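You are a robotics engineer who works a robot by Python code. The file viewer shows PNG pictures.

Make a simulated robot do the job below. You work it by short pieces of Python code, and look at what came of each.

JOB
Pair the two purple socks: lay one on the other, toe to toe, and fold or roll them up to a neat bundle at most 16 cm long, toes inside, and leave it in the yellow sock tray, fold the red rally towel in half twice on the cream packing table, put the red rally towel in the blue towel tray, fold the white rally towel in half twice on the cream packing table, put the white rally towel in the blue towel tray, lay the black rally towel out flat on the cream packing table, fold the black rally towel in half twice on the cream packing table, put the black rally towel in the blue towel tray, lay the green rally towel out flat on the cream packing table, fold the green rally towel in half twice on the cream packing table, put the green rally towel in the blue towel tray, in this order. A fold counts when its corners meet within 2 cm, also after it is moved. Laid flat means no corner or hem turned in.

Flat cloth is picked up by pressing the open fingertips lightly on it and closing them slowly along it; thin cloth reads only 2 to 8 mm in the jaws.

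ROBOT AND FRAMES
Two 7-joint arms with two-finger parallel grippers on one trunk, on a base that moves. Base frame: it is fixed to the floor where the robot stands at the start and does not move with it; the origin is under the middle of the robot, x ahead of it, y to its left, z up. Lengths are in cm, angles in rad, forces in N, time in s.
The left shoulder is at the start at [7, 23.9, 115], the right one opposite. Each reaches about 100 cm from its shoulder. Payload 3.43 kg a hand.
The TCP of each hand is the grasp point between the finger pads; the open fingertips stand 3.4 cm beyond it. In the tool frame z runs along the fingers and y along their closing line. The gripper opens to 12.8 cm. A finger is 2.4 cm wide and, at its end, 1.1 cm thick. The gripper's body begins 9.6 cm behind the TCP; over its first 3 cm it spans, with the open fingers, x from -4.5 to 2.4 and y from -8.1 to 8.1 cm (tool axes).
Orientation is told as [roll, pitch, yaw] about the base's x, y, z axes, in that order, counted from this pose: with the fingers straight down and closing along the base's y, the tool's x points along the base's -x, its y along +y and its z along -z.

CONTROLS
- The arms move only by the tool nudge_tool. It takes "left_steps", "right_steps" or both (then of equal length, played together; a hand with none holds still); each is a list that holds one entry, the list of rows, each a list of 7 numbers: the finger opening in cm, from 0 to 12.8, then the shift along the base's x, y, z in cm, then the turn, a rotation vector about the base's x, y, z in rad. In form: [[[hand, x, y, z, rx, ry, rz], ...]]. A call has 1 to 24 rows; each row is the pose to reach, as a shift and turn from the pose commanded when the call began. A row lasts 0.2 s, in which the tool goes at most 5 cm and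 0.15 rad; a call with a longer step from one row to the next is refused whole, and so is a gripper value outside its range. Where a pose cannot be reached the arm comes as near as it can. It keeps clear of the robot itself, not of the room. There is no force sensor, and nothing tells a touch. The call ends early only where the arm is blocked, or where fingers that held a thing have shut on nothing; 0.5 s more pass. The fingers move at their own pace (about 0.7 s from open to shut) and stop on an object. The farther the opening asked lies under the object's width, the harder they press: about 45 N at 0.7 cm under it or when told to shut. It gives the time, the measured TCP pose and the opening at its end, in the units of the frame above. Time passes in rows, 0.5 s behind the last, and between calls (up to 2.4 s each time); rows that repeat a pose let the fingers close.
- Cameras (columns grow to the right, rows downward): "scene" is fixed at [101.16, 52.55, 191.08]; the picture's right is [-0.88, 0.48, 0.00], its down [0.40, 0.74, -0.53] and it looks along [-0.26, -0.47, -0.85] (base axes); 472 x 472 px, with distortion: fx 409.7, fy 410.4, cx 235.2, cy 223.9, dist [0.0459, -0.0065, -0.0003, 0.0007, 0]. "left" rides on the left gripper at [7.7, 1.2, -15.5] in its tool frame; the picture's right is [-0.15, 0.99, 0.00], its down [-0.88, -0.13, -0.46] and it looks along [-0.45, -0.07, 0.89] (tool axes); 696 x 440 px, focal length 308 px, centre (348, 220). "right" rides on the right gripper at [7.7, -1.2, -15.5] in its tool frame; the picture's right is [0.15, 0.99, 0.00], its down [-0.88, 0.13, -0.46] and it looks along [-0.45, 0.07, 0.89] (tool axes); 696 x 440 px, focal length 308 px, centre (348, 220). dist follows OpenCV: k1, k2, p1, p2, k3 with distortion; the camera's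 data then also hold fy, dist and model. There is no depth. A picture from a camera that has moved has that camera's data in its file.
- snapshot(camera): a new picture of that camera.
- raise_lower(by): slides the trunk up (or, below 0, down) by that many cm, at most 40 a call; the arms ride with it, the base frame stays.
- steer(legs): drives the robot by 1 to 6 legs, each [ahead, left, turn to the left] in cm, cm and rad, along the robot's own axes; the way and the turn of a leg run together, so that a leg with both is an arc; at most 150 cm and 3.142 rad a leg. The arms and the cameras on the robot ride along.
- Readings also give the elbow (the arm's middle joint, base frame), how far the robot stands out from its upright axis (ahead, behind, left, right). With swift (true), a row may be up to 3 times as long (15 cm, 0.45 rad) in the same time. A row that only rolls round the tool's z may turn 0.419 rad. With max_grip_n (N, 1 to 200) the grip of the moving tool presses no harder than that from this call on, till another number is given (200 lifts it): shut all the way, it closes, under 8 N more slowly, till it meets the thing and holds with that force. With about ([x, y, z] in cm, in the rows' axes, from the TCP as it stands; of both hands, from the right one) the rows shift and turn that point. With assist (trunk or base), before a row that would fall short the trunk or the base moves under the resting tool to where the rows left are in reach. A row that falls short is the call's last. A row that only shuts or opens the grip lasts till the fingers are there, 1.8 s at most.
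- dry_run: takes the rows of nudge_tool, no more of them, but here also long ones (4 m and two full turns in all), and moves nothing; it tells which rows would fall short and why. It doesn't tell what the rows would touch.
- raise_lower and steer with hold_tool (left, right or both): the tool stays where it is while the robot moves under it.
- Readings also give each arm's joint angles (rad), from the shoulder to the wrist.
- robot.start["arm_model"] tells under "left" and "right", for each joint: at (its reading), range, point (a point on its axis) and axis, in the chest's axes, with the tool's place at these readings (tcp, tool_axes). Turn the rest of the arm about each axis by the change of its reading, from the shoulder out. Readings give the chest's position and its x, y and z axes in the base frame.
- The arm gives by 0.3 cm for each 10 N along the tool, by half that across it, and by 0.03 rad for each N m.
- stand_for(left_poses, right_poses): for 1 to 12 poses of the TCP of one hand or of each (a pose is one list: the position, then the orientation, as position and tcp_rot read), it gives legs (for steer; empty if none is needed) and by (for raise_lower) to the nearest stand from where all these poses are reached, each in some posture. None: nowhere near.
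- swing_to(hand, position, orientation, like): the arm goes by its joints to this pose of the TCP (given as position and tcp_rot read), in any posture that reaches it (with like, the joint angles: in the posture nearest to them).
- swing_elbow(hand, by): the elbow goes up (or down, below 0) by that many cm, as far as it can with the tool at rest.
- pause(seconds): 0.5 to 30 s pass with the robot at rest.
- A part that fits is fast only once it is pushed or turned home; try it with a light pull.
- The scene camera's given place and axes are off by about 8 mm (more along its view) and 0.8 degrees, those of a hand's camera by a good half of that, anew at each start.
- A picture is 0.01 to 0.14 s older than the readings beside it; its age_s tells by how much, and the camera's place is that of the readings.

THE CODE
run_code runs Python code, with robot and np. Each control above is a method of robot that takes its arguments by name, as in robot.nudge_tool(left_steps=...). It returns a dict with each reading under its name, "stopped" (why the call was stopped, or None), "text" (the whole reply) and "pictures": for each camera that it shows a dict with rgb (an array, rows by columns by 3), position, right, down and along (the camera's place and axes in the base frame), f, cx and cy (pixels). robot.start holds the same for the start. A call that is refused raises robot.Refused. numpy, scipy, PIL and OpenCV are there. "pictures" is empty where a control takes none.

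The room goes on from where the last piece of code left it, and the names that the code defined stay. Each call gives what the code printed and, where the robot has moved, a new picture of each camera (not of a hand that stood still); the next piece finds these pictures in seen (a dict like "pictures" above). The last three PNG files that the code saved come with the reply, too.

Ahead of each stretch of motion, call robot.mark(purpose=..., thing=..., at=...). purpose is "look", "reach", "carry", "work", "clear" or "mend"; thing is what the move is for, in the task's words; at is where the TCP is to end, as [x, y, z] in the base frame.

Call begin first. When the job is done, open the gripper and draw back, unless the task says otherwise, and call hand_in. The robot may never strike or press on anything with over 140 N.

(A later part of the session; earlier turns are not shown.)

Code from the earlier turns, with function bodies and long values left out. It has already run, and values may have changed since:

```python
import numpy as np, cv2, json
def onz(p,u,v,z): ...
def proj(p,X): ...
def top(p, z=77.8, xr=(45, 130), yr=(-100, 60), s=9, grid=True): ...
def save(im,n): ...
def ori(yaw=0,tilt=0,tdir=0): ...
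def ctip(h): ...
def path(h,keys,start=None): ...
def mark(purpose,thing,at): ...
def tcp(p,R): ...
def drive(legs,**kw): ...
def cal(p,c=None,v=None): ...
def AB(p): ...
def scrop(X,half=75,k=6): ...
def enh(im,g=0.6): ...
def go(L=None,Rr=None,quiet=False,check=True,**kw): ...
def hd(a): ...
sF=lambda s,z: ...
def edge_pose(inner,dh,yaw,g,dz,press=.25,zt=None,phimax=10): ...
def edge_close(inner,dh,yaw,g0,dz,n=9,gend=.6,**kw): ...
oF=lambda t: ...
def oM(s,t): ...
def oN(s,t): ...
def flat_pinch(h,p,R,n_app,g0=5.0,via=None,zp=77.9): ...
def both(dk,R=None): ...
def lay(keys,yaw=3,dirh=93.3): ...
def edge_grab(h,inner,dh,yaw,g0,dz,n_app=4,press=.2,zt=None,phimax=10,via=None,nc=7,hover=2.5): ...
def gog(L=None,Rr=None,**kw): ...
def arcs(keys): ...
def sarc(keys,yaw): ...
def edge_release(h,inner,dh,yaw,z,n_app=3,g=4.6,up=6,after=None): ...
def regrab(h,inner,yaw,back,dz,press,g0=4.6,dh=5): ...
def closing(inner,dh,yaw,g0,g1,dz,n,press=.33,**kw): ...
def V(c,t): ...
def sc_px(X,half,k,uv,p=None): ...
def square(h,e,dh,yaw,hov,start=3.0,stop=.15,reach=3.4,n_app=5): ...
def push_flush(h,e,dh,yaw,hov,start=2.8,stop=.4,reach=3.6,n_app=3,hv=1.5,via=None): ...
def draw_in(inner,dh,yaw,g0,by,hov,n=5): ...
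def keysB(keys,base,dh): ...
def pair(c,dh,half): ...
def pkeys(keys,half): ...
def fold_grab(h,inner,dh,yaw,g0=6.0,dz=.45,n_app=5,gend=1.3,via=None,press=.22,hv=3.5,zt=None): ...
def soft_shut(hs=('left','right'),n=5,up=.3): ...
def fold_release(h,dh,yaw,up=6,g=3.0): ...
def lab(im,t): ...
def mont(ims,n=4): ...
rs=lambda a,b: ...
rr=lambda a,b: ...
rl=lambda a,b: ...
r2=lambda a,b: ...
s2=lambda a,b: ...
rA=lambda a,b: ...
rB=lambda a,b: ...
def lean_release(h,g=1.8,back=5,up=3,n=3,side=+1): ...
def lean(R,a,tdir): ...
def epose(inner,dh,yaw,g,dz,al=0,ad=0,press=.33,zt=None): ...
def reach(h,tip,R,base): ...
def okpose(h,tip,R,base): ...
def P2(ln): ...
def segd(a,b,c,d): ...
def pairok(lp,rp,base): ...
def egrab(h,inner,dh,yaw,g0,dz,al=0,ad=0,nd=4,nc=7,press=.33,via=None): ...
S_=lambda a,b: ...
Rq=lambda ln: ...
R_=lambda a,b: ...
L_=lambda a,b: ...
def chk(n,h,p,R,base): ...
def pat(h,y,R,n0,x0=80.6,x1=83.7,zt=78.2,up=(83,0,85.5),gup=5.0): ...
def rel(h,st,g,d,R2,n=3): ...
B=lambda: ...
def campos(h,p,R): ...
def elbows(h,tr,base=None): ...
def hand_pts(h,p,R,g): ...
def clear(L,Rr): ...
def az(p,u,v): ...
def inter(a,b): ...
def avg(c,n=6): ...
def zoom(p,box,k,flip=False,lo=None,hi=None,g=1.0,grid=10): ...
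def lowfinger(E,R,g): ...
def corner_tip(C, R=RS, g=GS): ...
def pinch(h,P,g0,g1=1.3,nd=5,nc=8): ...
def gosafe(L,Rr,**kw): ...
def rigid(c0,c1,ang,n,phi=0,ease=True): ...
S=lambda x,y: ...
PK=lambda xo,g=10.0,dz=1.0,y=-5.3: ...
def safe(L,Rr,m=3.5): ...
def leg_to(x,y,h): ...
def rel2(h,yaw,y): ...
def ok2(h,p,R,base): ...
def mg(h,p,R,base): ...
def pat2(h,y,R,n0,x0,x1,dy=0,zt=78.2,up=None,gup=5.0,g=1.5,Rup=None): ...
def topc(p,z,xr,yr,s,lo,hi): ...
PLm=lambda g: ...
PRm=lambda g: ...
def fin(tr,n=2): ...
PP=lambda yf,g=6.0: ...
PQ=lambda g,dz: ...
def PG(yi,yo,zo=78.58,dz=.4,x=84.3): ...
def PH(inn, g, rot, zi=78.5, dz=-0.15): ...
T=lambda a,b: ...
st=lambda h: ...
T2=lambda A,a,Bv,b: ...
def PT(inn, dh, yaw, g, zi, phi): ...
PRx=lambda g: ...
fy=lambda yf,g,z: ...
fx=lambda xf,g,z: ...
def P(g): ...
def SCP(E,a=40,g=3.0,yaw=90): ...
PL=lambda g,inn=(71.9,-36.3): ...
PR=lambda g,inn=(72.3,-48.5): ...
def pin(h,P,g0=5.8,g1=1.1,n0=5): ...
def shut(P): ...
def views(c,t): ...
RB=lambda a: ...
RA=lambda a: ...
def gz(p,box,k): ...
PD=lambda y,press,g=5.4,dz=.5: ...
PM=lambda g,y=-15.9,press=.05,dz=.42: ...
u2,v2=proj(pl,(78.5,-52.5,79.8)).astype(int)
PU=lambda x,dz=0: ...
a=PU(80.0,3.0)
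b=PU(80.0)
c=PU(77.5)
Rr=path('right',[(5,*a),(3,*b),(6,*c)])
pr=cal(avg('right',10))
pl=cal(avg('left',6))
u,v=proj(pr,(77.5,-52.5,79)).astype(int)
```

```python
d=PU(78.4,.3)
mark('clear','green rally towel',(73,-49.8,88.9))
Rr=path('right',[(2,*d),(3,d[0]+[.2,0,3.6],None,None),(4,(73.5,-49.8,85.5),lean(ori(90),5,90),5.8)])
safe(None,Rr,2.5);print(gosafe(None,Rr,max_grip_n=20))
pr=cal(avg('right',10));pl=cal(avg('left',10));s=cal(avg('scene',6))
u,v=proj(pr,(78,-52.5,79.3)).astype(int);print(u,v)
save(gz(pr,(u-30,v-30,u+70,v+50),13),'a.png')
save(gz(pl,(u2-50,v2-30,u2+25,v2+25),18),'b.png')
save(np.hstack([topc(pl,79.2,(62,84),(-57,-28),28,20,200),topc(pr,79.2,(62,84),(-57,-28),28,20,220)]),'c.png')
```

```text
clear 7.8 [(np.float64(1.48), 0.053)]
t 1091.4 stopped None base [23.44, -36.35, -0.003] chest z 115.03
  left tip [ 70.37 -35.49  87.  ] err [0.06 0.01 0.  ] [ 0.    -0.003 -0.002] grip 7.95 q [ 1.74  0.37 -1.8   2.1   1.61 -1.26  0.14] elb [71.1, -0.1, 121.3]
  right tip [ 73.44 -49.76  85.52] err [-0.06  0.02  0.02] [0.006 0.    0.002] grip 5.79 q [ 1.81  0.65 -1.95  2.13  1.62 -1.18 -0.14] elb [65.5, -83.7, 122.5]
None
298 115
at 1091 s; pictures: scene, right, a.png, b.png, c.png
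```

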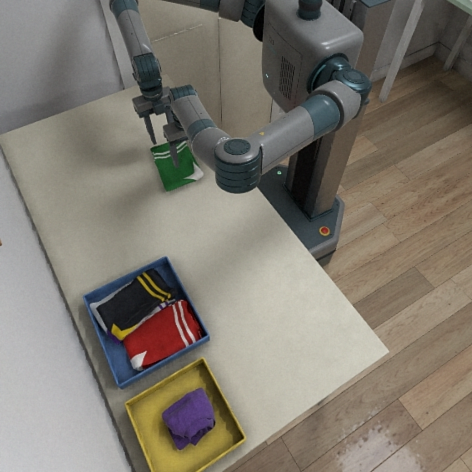

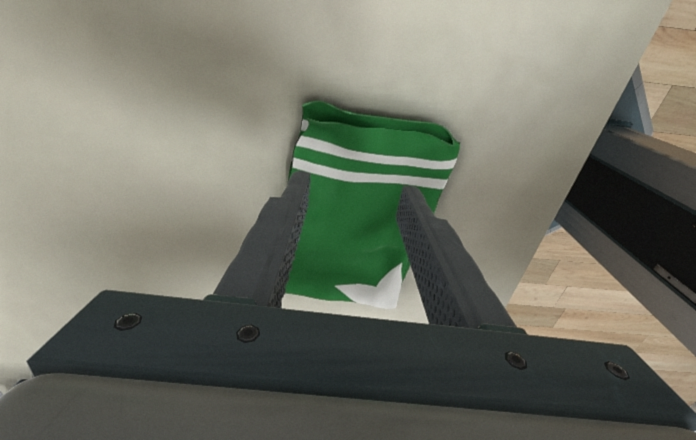

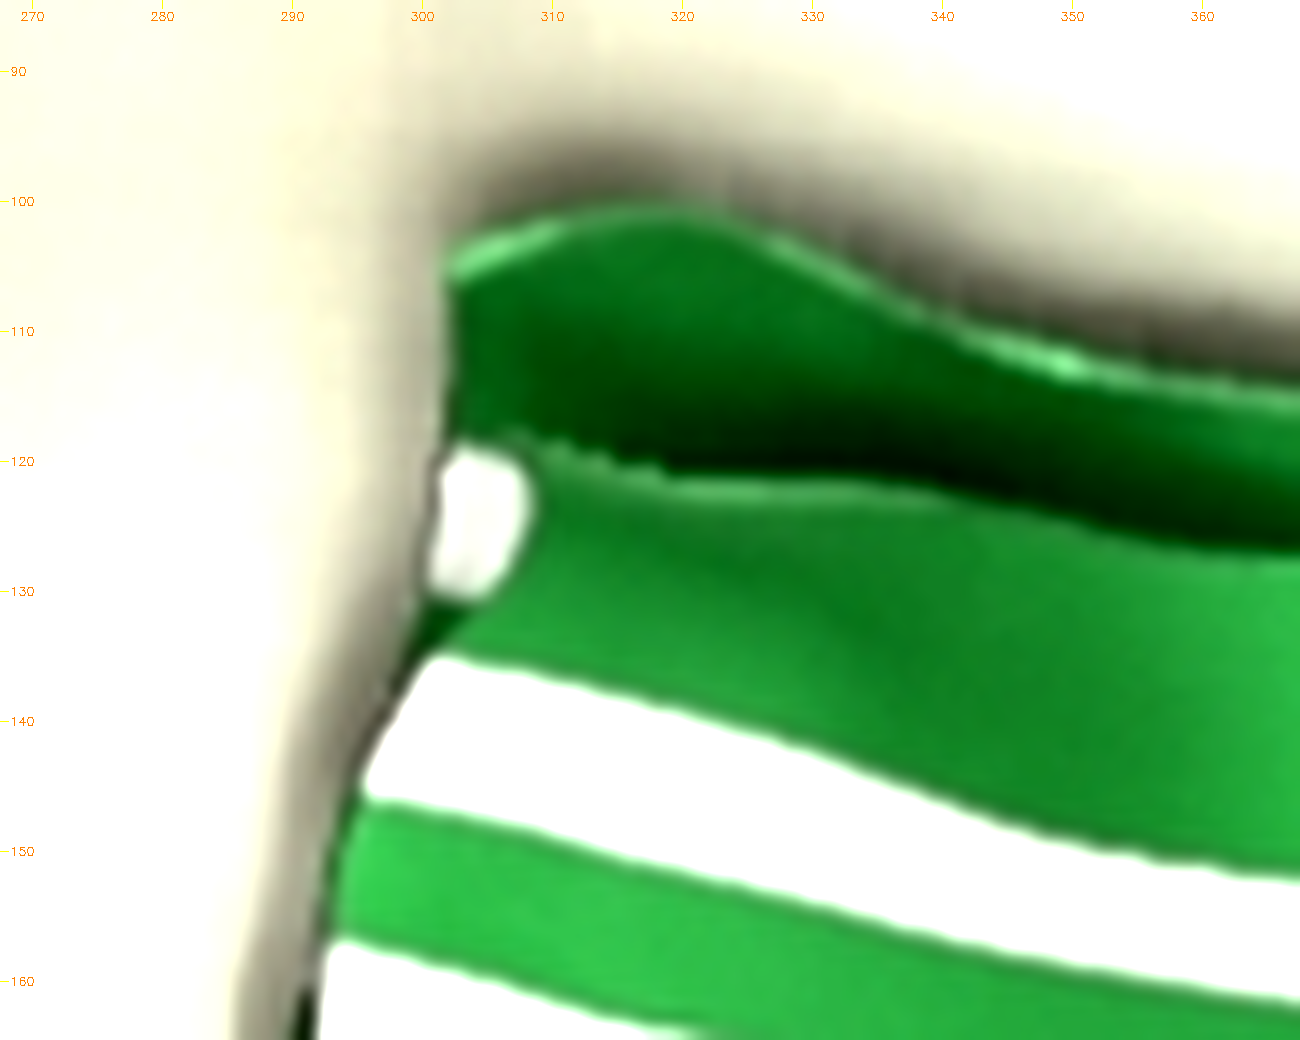

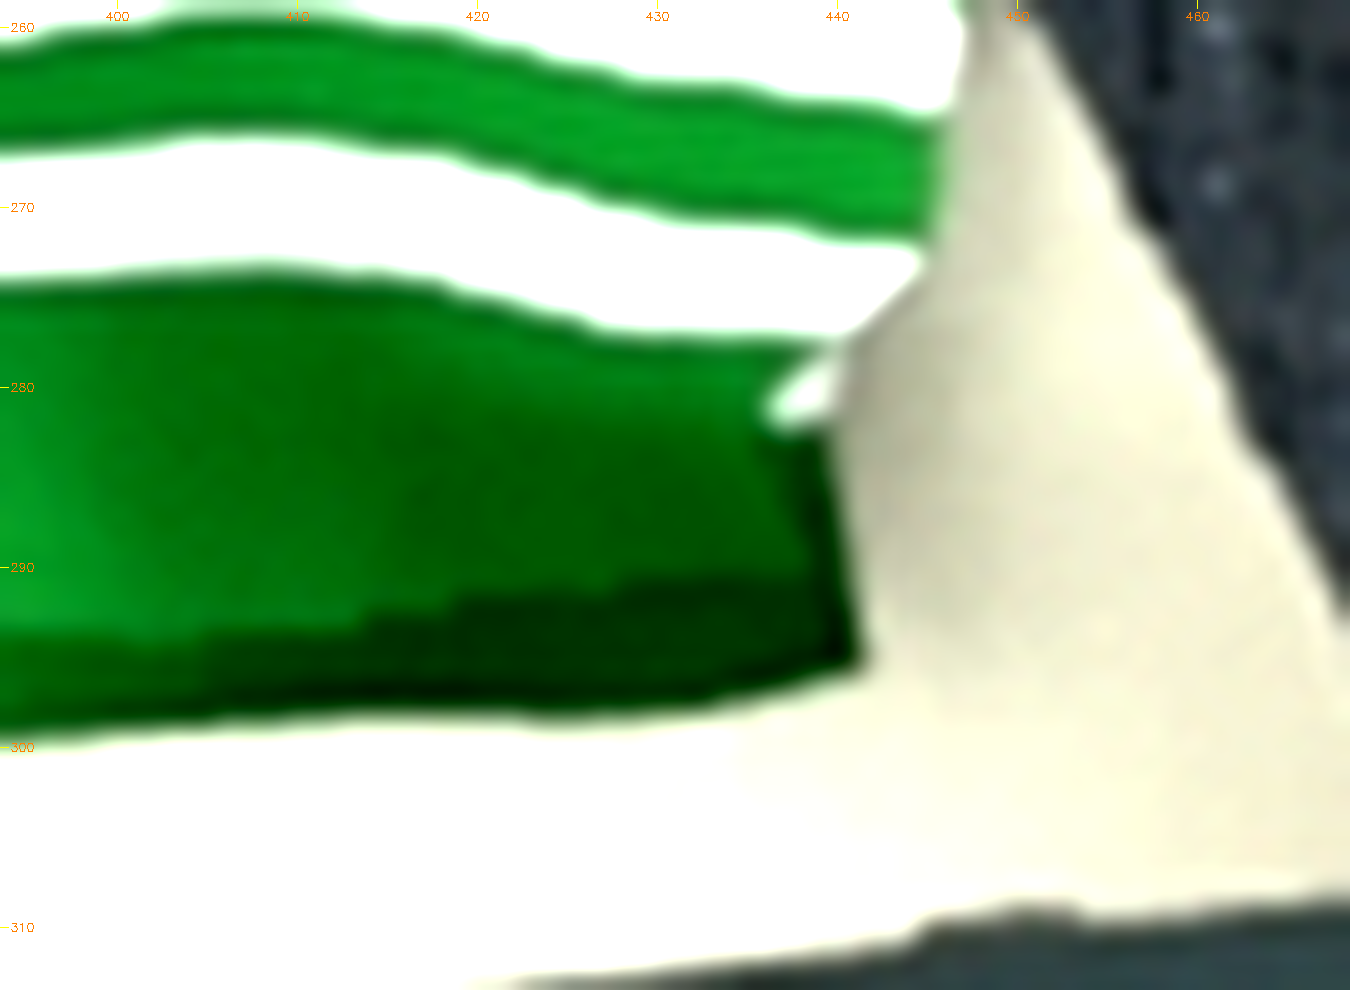

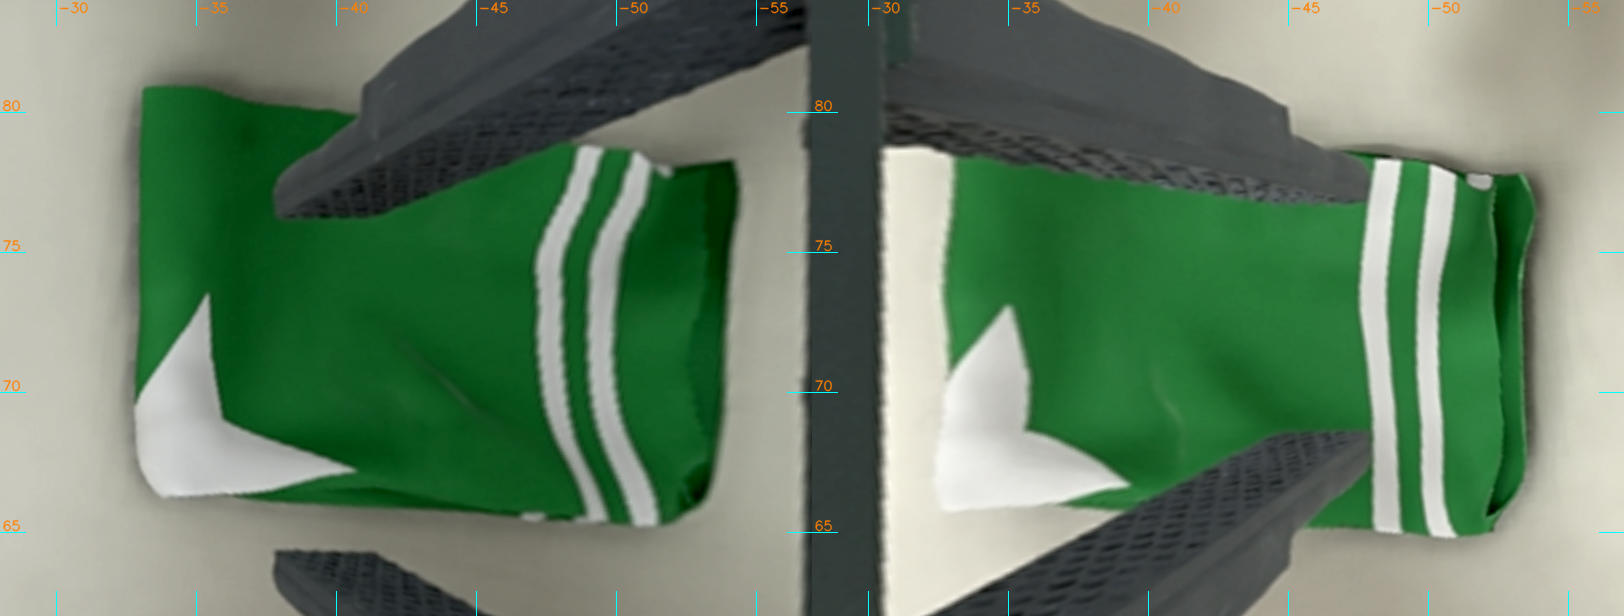

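```python
print('c3',T((441.5,295.7),(302,105)),'c4',T((438.5,290.5),(306.5,118)))
G2=(pl,pr,s)
mark('reach','green rally towel',(69.1,-49.6,81.6))
AT=5
PL=lambda g,inn=(70.1,-37.1):epose(inn,0,-90,g,.24,AT,-90,press=.38)
PR=lambda g,inn=(69.3,-49.3):epose(inn,0,90,g,.24,AT,90,press=.38)
L=pin('left',PL);Rr=pin('right',PR)
print(elbows('right',Rr)[::4])
safe(L,Rr,3);print(gosafe(L,Rr,max_grip_n=35))
pr=cal(avg('right',4));pl=cal(avg('left',4))
save(np.hstack([gz(pl,(300,90,520,260),4),gz(pr,(210,90,430,260),4)]),'a.png')
```

```text
c3 (array([ 77.92, -53.44,  79.89]), 0.19) c4 (array([ 77.55, -52.55,  79.91]), 0.22)
[(-84, 122, 0.0), (-83, 121, 0.0), (-83, 118, 0.0), (-83, 117, 0.0), (-83, 117, 0.0)]
clear 5.4 [(np.float64(1.42), 0.021), (np.float64(2.2), 0.021)]
!! t: 1096.1
left_position: [69.2, -36.95, 81.72]
left_tcp_rot: [0.108, -0.084, -1.573]
left_grip_width: 1.17
left_joint angles: [1.62, 0.286, -1.916, 2.133, 1.29, -1.222, 0.34]
left_elbow: [72.4, -3.4, 115.8]
right_position: [68.32, -49.45, 81.74]
right_tcp_rot: [-0.11, -0.087, 1.573]
right_grip_width: 1.05
right_joint angles: [1.684, 0.621, -2.035, 2.321, 1.223, -1.154, 0.197]
right_elbow: [66.7, -82.9, 117.5]
left joints allow a turn about the tool's z of: [3.491, -2.793]
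right joints allow a turn about the tool's z of: [2.967, -3.491]
trunk travel left (down, up): [-62.9, 31.1]
robot x, y, heading: [23.44, -36.35, -0.003]
stands out: [56.0, 30.0, 41.0, 55.0]
chest position: [23.74, -36.36, 114.83]
chest axes: [[1.0, -0.0029, -0.0035], [0.0029, 1.0, 0.0005], [0.0035, -0.0005, 1.0]]
stopped in row 19 (left hand): the held thing left the tool; the commanded pose is now the measured one
t 1096.1 stopped stopped in row 19 (left hand): the held thing left the tool; the commanded pose is now the measured one base [23.44, -36.35, -0.003] chest z 114.83
  left tip [ 69.57 -37.23  78.35] err [ 0.02 -0.14  0.48] [ 0.003  0.001 -0.002] grip 1.17 q [ 1.62  0.29 -1.92  2.13  1.29 -1.22  0.34] elb [72.4, -3.4, 115.8]
  right tip [ 68.69 -49.16  78.37] err [-0.06  0.14  0.5 ] [-0.    -0.001  0.002] grip 1.05 q [ 1.68  0.62 -2.04  2.32  1.22 -1.15  0.2 ] elb [66.7, -82.9, 117.5]
stopped/off: stopped in row 19 (left hand): the held thing left the tool; the commanded pose is now the measured one 0.5
at 1096 s; pictures: scene, right, left, a.png
```

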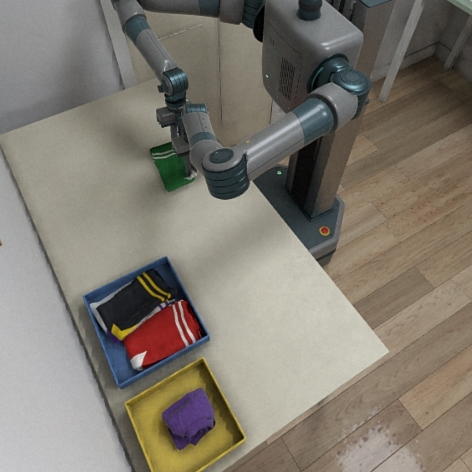

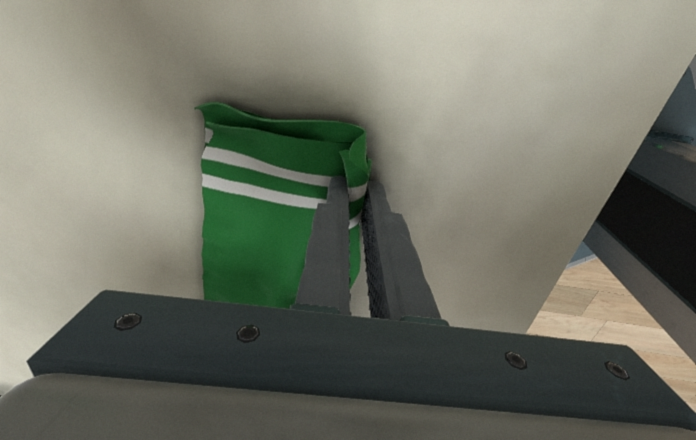

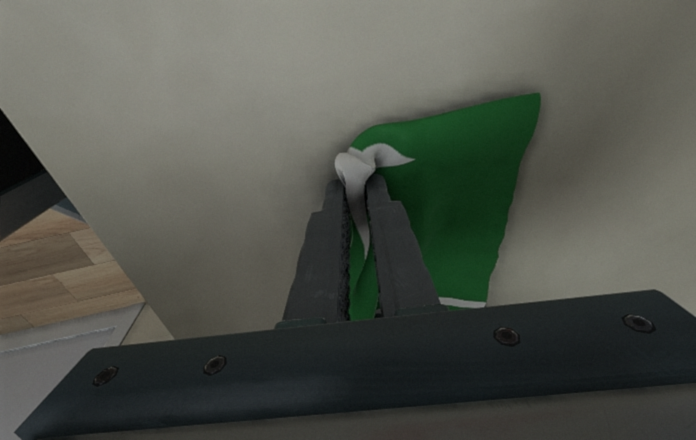

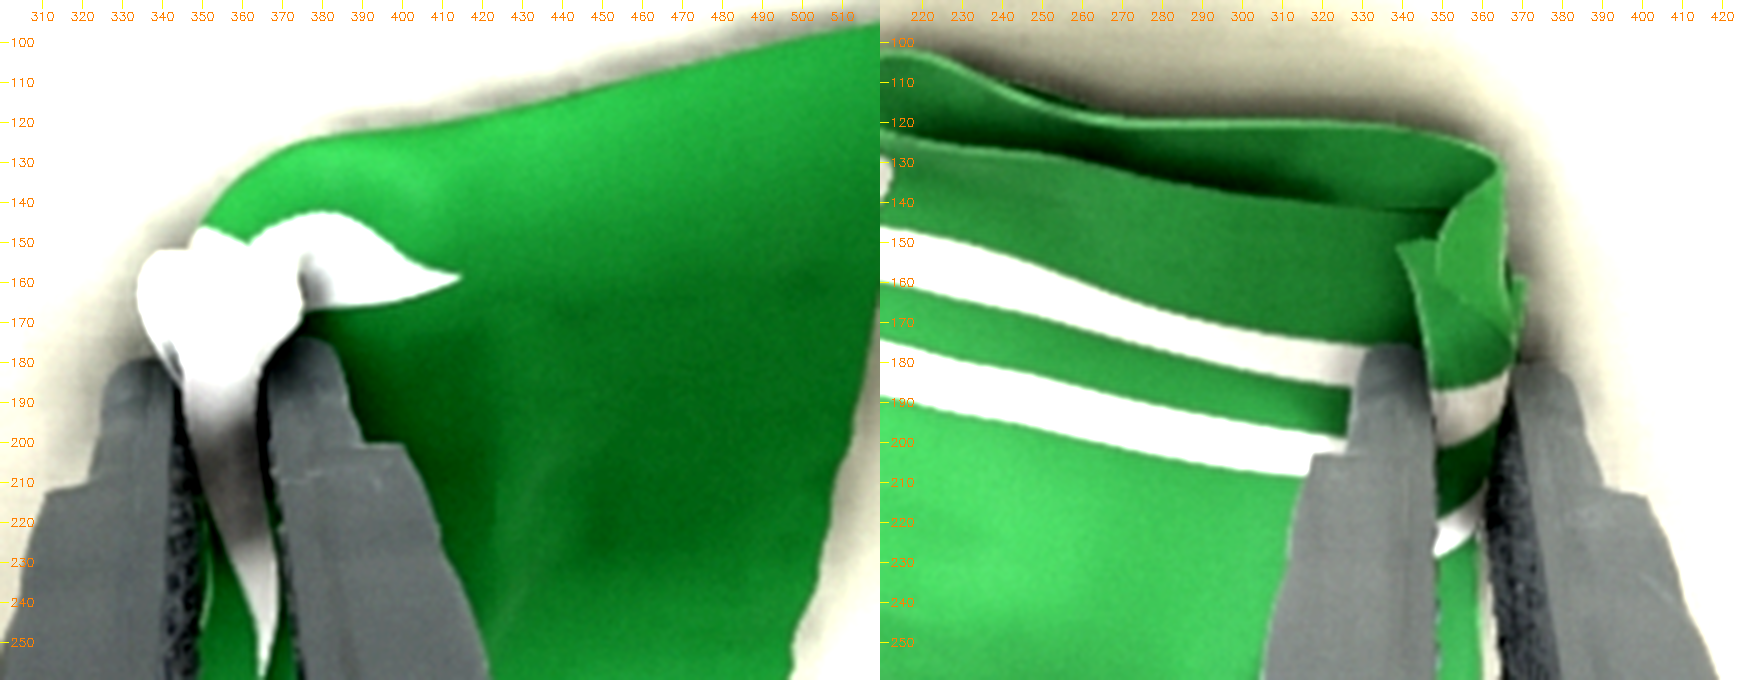

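```python
mark('carry','green rally towel',(78,-48.6,98.8))
L=shut(PL);Rr=shut(PR)
e=gosafe(L,Rr,max_grip_n=35);print(e)
if e is None:
    L=path('left',[(4,(70.8,-37.1,82.5),lean(ori(-90),AT,-90),0.0),(4,(74.2,-36.9,88.8),None,0.0),(4,(78,-36.6,96.6),None,0.0),(1,None,None,None)])
    Rr=path('right',[(4,(70.0,-49.3,82.4),lean(ori(90),AT,90),0.0),(4,(73.6,-49.1,88.0),None,0.0),(4,(77.7,-48.7,95.4),None,0.0),(1,None,None,None)])
    print(gosafe(L,Rr,max_grip_n=35))
pr=cal(avg('right',6));pl=cal(avg('left',6));s=cal(avg('scene',4))
save(np.hstack([gz(pl,(280,80,450,250),5),gz(pr,(260,80,430,250),5)]),'a.png')
save(enh(scrop((79,-42,89),30,14),.7),'b.png')
```

```text
t 1097.2 stopped None base [23.43, -36.35, -0.003] chest z 114.83
  left tip [ 69.55 -37.24  78.37] err [-0.05 -0.13  0.04] [-0.002 -0.001 -0.005] grip 0.39 q [ 1.62  0.29 -1.92  2.14  1.28 -1.22  0.34] elb [72.4, -3.3, 115.7]
  right tip [ 68.74 -49.18  78.39] err [-0.05  0.09  0.06] [0.007 0.001 0.005] grip 0.36 q [ 1.68  0.63 -2.03  2.32  1.22 -1.15  0.19] elb [66.5, -83.2, 117.4]
None
t 1100.4 stopped None base [23.43, -36.35, -0.003] chest z 114.84
  left tip [ 78.   -36.58  96.52] err [-0.01  0.04 -0.09] [-0.007 -0.002  0.004] grip 0.36 q [ 1.84  0.35 -1.68  1.83  1.82 -1.4  -0.11] elb [70.4, -1.0, 125.6]
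  right tip [ 77.66 -48.7   95.32] err [-0.05 -0.01 -0.08] [ 0.004 -0.003 -0.004] grip 0.33 q [ 1.94  0.61 -1.85  1.97  1.84 -1.31 -0.28] elb [65.0, -82.3, 127.4]
None
at 1102 s; pictures: scene, right, left, a.png, b.png
```

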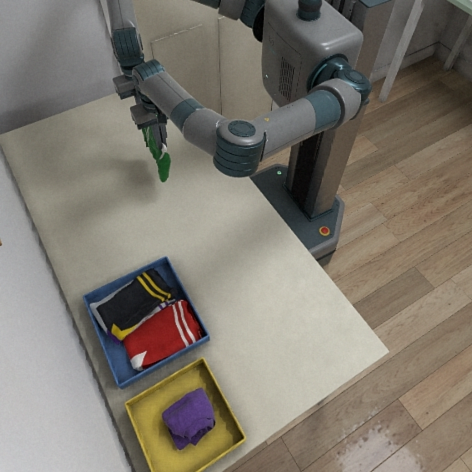

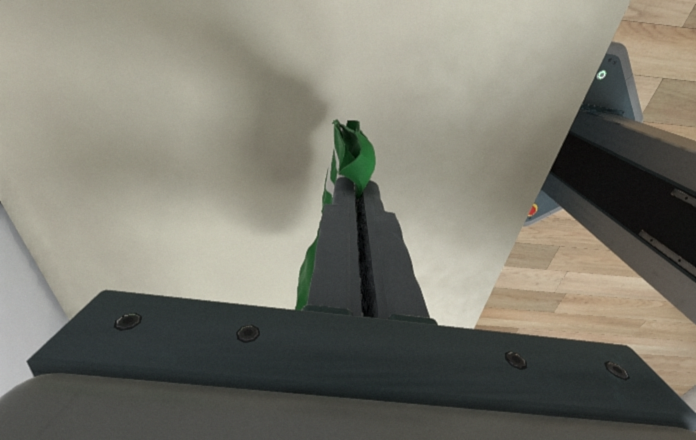

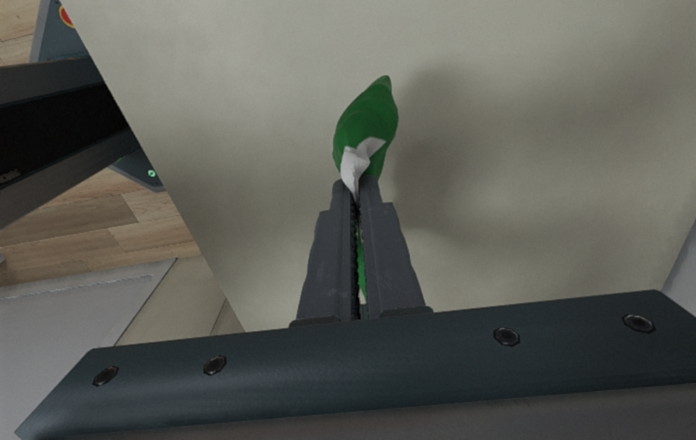

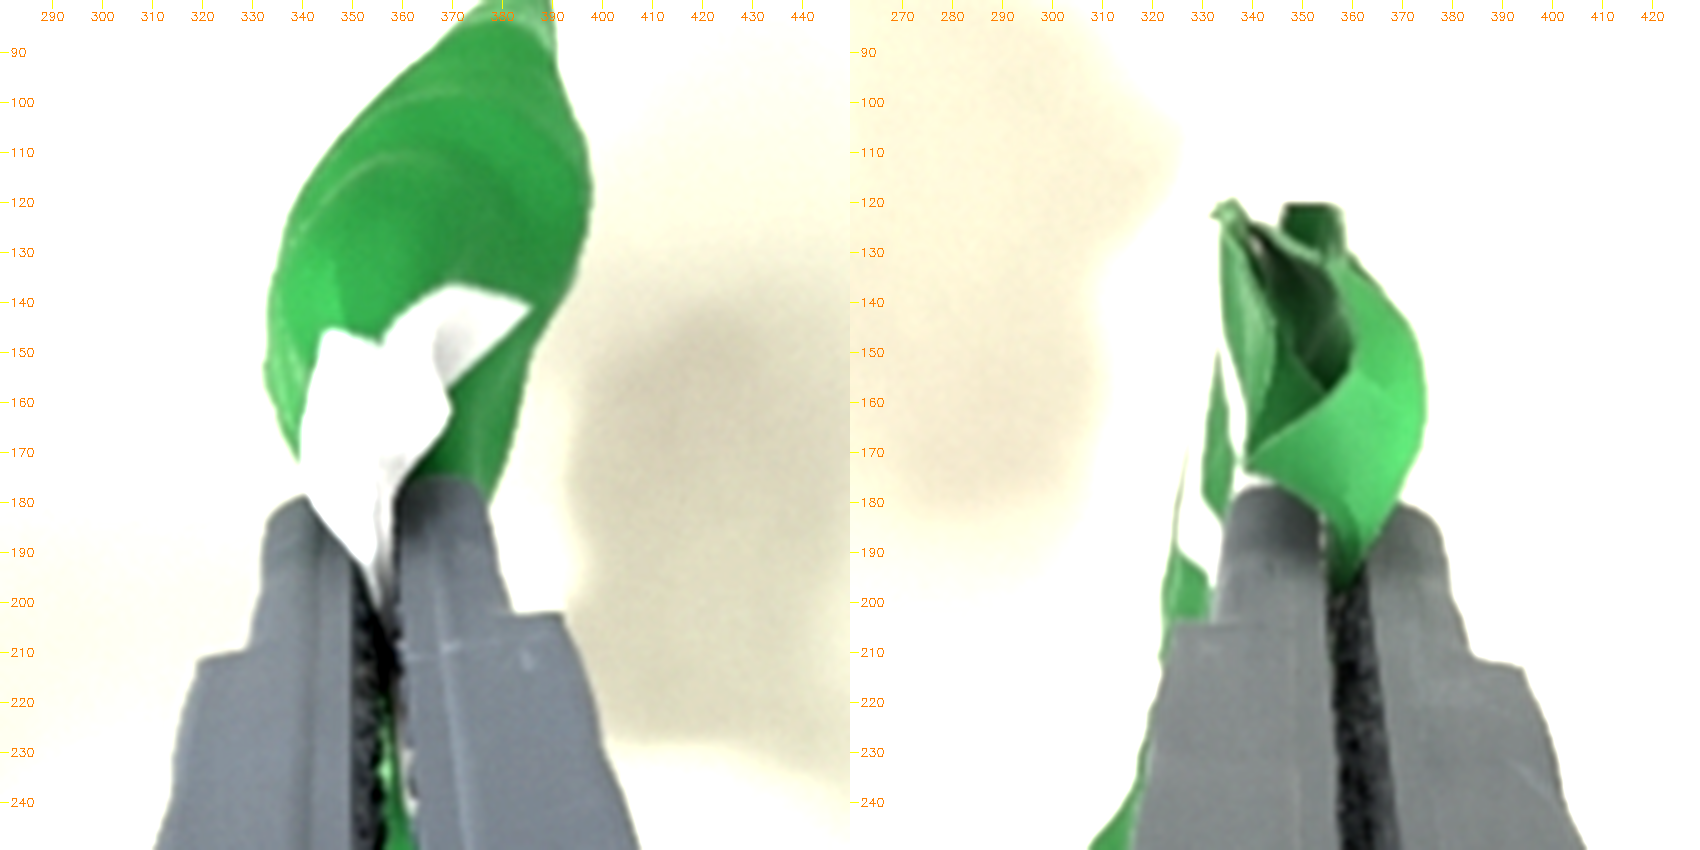

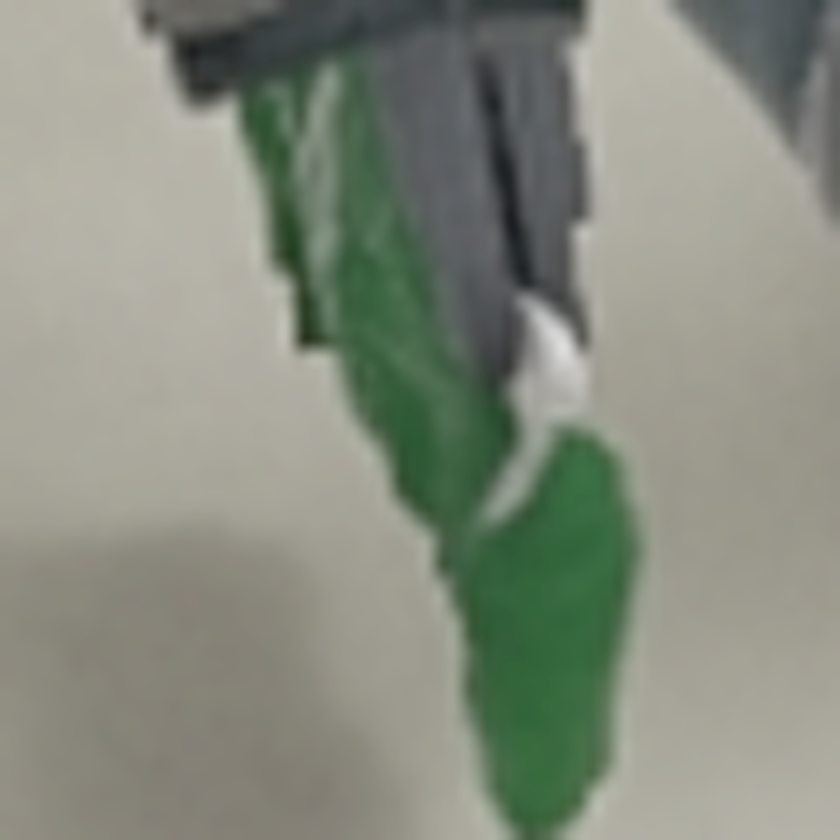

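```python
c0=(ctip('left')+ctip('right'))/2
L,Rr=rigid(c0,(103.2-10.55,0.5-37.35,96.2),-88,16,7)
print(L[-1][0],Rr[-1][0]);safe(L,Rr,3);print(elbows('right',Rr)[::3])
for h,p in (('left',(109.2,15.5,82.6)),('right',(97,15,82.4)),('right',(97,5,91)),('left',(109.2,5,93))):
    R=(L if h=='left' else Rr)[-1][1];print(h,p,np.round(mg(h,p,R,(34,1,0,115))[0],2))
mark('carry','green rally towel',(97,0.3,99))
e=gosafe(L,Rr,max_grip_n=35,quiet=True);print(e)
if e is None: drive([leg_to(34,1,0.0)])
pr=cal(avg('right',6));pl=cal(avg('left',6));s=cal(avg('scene',6))
save(np.hstack([enh(top(pl,80.3,xr=(88,120),yr=(-12,22),s=22),.8),enh(top(pr,80.3,xr=(88,120),yr=(-12,22),s=22),.8)]),'a.png')
save(enh(scrop((104,4,86),50,9),.8),'b.png')
```

```text
[ 98.70154943 -36.78876667  96.8       ] [ 86.59845057 -36.91123333  95.6       ]
clear 5.5 [(np.float64(1.77), 0.125), (np.float64(1.33), 0.125)]
[(-82, 127, 0.0), (-81, 128, 0.0), (-78, 130, 0.0), (-74, 131, 0.0), (-70, 131, 0.0), (-67, 131, 0.0)]
left (109.2, 15.5, 82.6) 0.63
right (97, 15, 82.4) 0.35
right (97, 5, 91) 0.59
left (109.2, 5, 93) 0.49
None
t 1108.1 stopped None base [34.01, 0.53, -0.002] chest z 114.78
  left tip [109.15   0.13  96.75] err [0. 0. 0.] [0. 0. 0.] grip 0.36 q [ 1.73  0.06 -1.62  0.91  1.7  -1.61 -2.25] elb [83.3, 23.7, 121.5]
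  right tip [ 9.709e+01 -3.000e-02  9.550e+01] err [0. 0. 0.] [0. 0. 0.] grip 0.33 q [ 2.01  0.23 -1.98  1.7   1.76 -1.2   1.34] elb [79.7, -30.3, 131.7]
at 1110 s; pictures: scene, right, left, a.png, b.png
```

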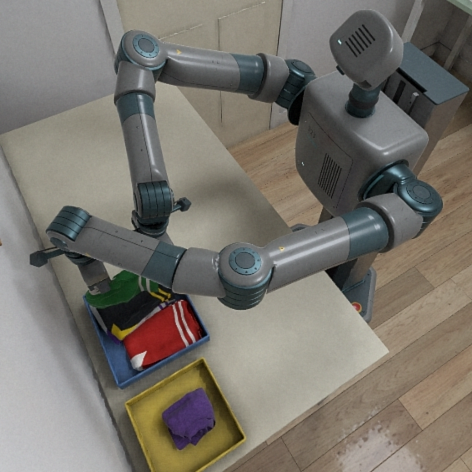

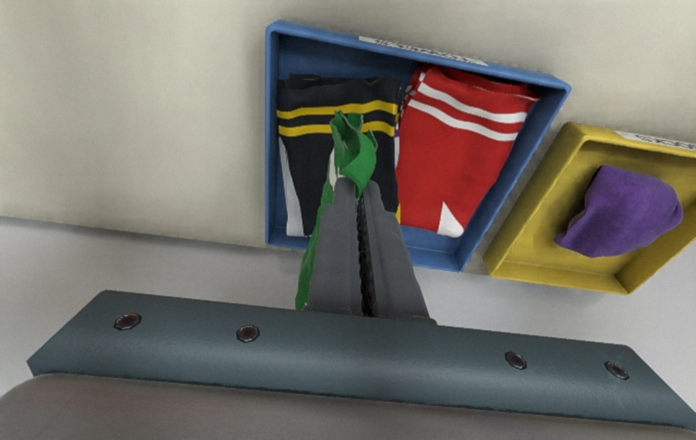

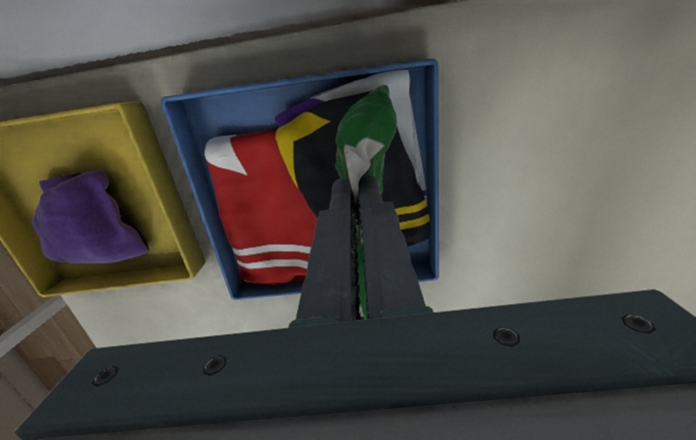

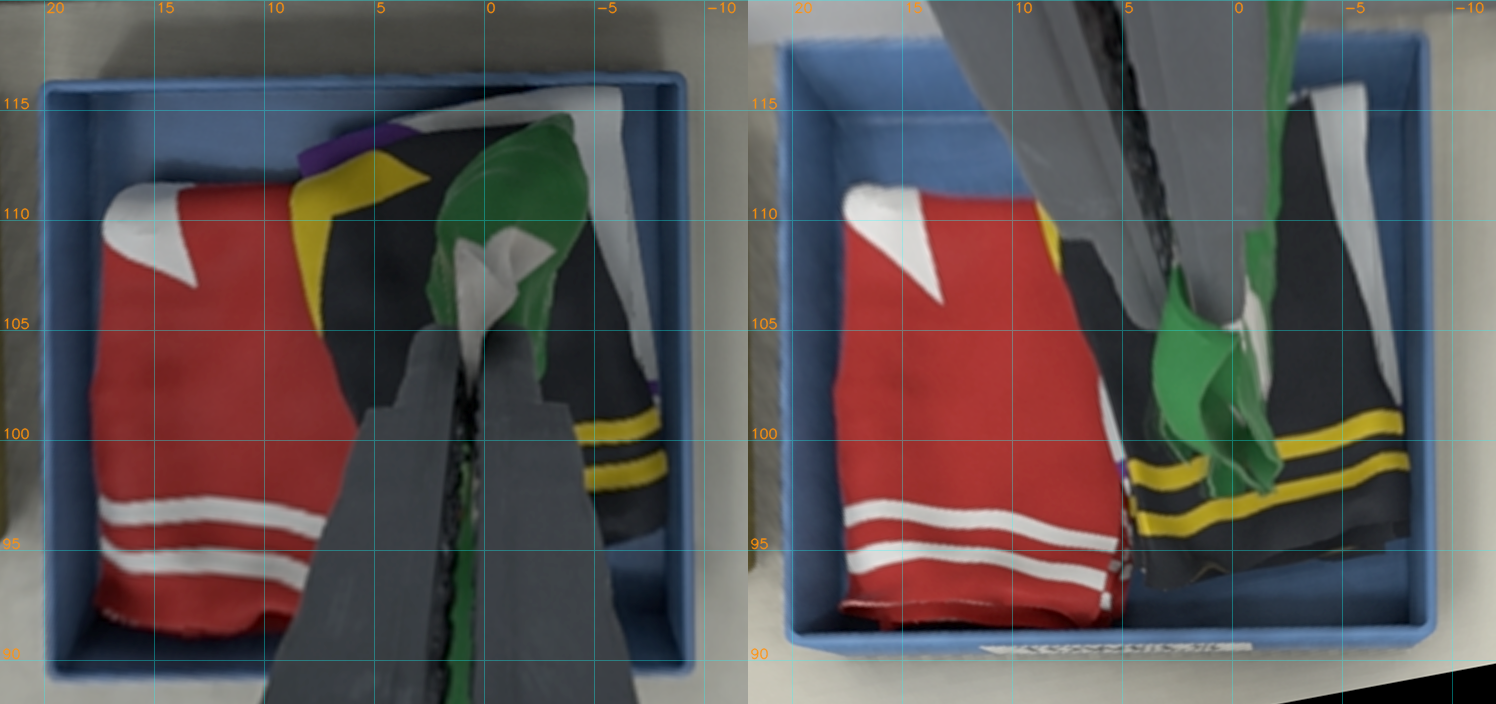

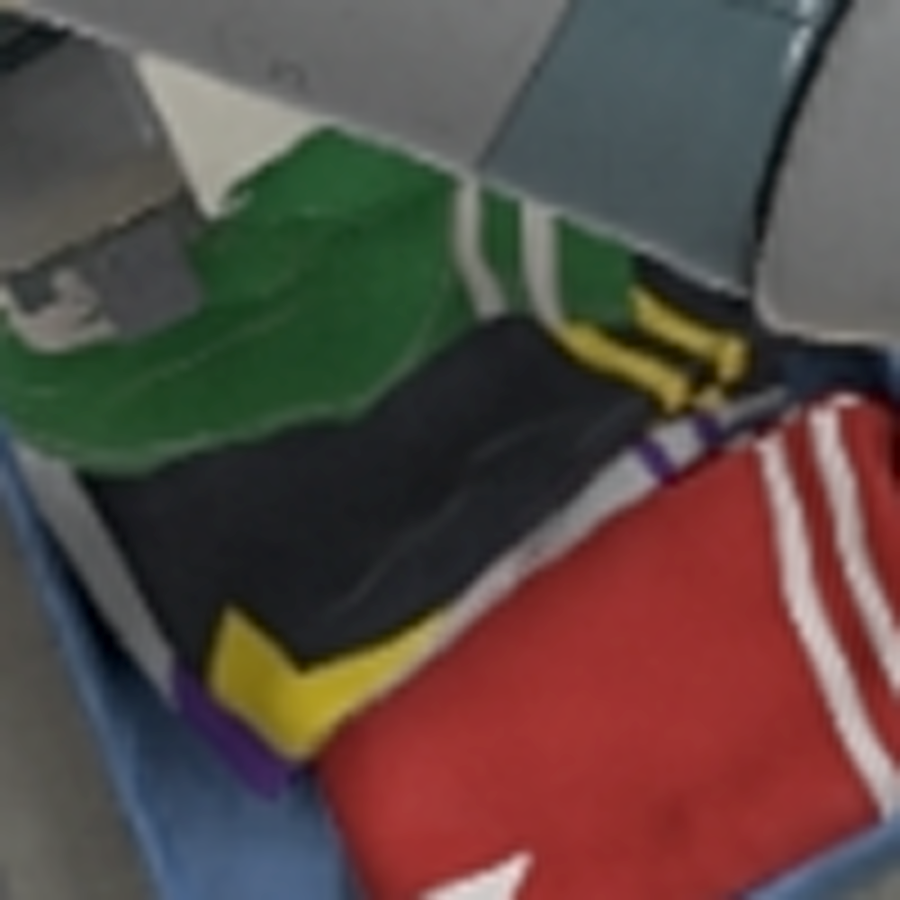

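```python
H0=(pl,pr,s)
save(gz(pr,(310,95,400,200),10),'a.png')
u,v=proj(s,(104,4,86));u0=int(np.clip(u,50,422))-50;v0=int(np.clip(v,50,422))-50;print(u0,v0)
sp=lambda a,b:(u0+a/9-.5,v0+b/9-.5)
save(zoom(s,(u0+45,v0+10,u0+95,v0+55),20,g=.8),'b.png')
print(pr['position'].round(1),pl['position'].round(1))
print('red stripe end',T((239,266),(527,116.5)))
```

```text
88 256
[ 86.   -1.5 112.4] [116.1  -0.  115.5]
red stripe end (array([94.38, 17.59, 80.12]), 0.14)
at 1110 s; pictures: a.png, b.png
```

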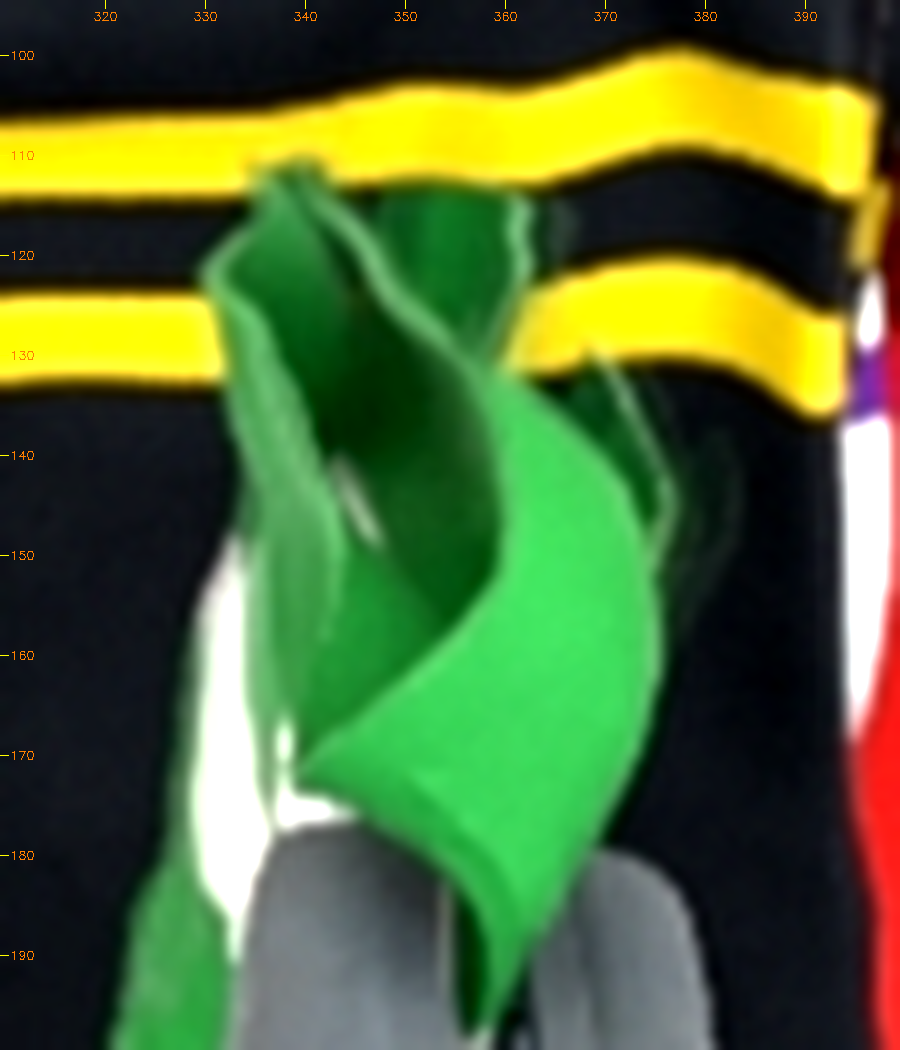

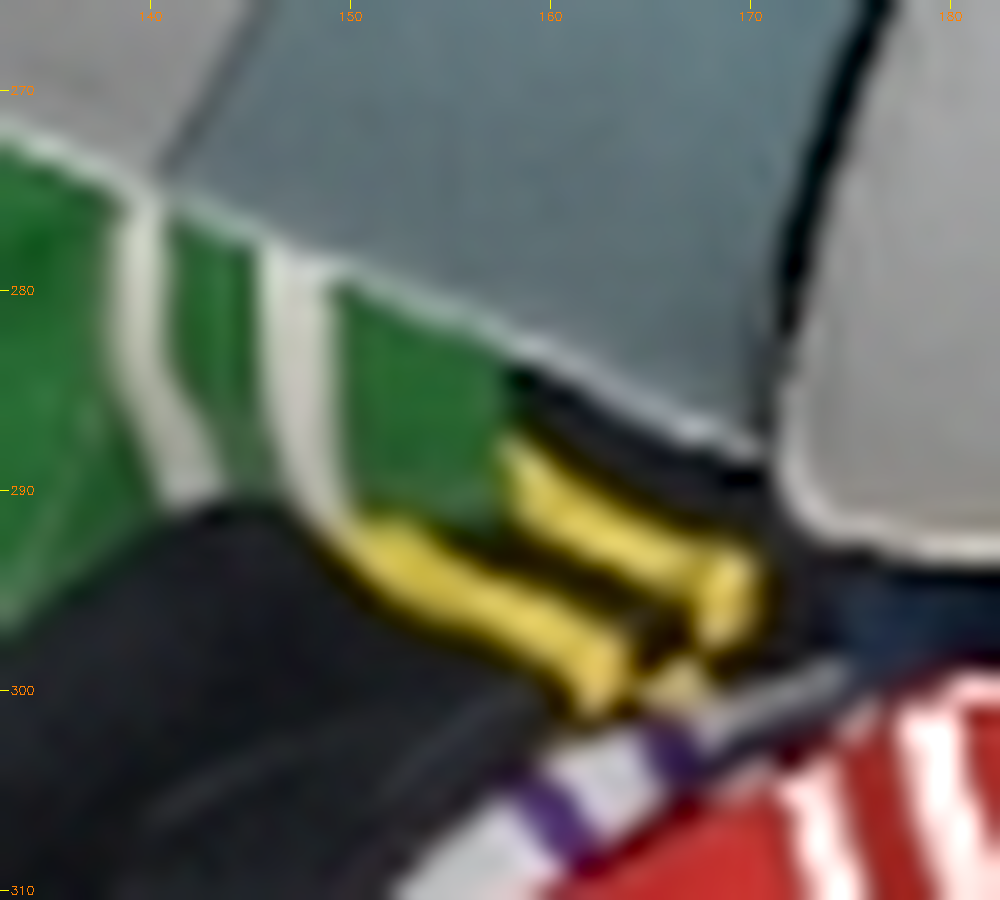

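```python
pr=cal(avg('right',8));pl=cal(avg('left',6));s=cal(avg('scene',8));H0=(pl,pr,s)
save(gz(pr,(310,95,400,200),10),'a.png')
for px in ((368.5,129.5),(362,113),(348,113),(337,111)):
    print(px,T2(pr,px,s,(157.3,292)),[onz(pr,*px,z).round(1) for z in (85.5,86.5,87.5)])
print('nose',T2(pl,(388,87),s,(97,307)),[onz(pl,388,87,z).round(1) for z in (84.5,85.5,86.5)])
```

```text
(368.5, 129.5) (array([97.71,  1.54, 83.51]), 0.1) [array([96.8,  1.4, 85.5]), array([96.4,  1.3, 86.5]), array([96. ,  1.2, 87.5])]
(362, 113) (array([97.39,  0.6 , 81.06]), 0.42) [array([95.5,  0.5, 85.5]), array([95.1,  0.4, 86.5]), array([94.8,  0.3, 87.5])]
(348, 113) (array([97.75, -0.47, 79.55]), 0.11) [array([95.7, -0.7, 85.5]), array([95.4, -0.7, 86.5]), array([95. , -0.8, 87.5])]
(337, 111) (array([97.98, -1.44, 78.1 ]), 0.48) [array([95.7, -1.7, 85.5]), array([95.4, -1.7, 86.5]), array([95. , -1.7, 87.5])]
nose (array([114.46,  -4.13,  80.1 ]), 0.15) [array([114.8,  -3.6,  84.5]), array([114.8,  -3.5,  85.5]), array([114.9,  -3.3,  86.5])]
at 1110 s; pictures: a.png
```

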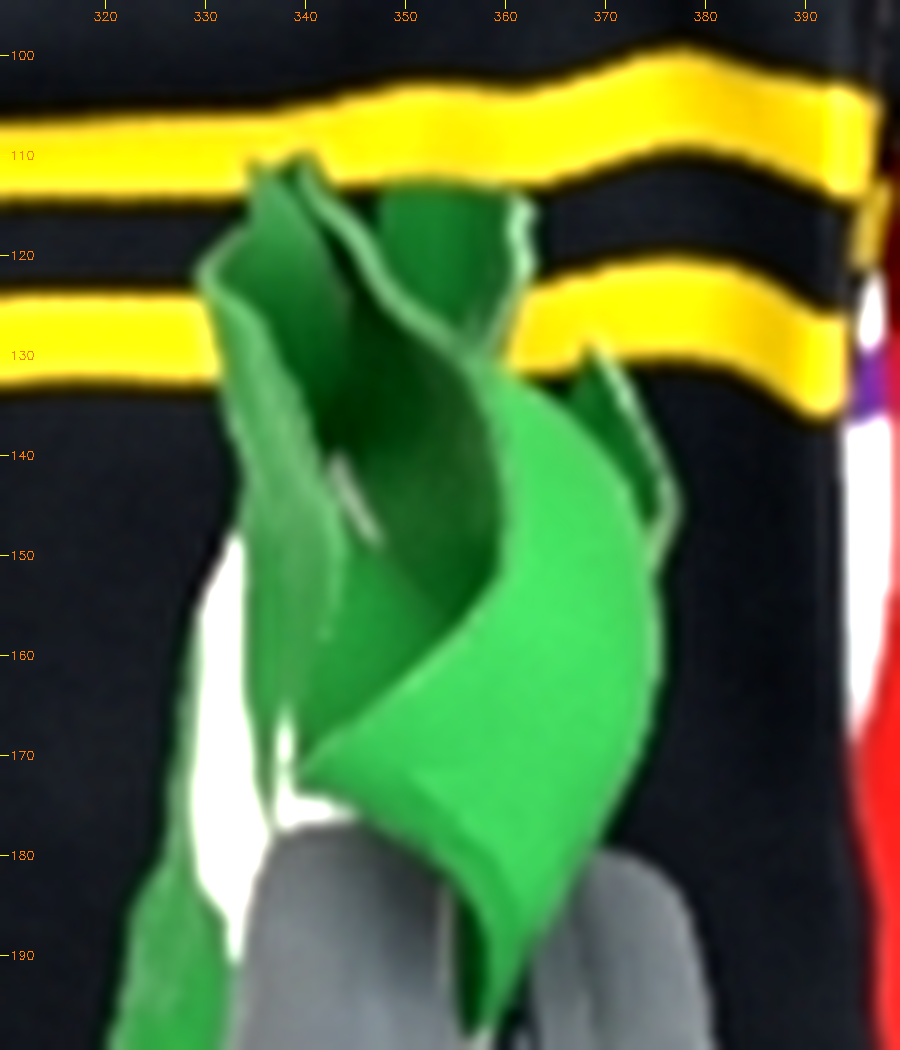

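```python
print('bias check',T2(pr,(394,108),s,(168.9,295.3)),T2(pr,(421,84),s,(179,301)))
mark('carry','green rally towel',(96.1,4.7,95.8))
L=path('left',[(5,(108.4,5.6,96.6),None,0.0),(4,(108.1,6.9,94.6),None,0.0)])
Rr=path('right',[(5,(96.5,4.3,95.2),None,0.0),(4,(96.3,4.7,92.4),None,0.0)])
safe(L,Rr,3);print(gosafe(L,Rr,max_grip_n=35))
avg('right',4)
pr=cal(avg('right',8));pl=cal(avg('left',6));s=cal(avg('scene',8))
save(zoom(pr,(290,70,430,210),7,g=.7),'a.png')
save(enh(scrop((101,7,84),35,13),.8),'b.png')
```

```text
bias check (array([95.34,  3.6 , 82.77]), 0.04) (array([93.33,  5.78, 80.88]), 0.08)
clear 5.3 [(np.float64(1.48), 0.0), (np.float64(1.26), 0.0)]
t 1112.9 stopped None base [34.02, 0.58, -0.002] chest z 114.73
  left tip [108.03   7.02  94.52] err [-0.07  0.13 -0.08] [-0.003  0.002  0.001] grip 0.36 q [ 1.71  0.23 -1.64  1.13  1.68 -1.57 -2.21] elb [83.0, 31.3, 120.5]
  right tip [96.28  4.8  92.38] err [-0.02  0.11 -0.02] [-0.002 -0.002 -0.   ] grip 0.33 q [ 1.96  0.13 -1.98  1.66  1.73 -1.17  1.42] elb [80.9, -25.9, 130.0]
None
at 1113 s; pictures: scene, right, left, a.png, b.png
```

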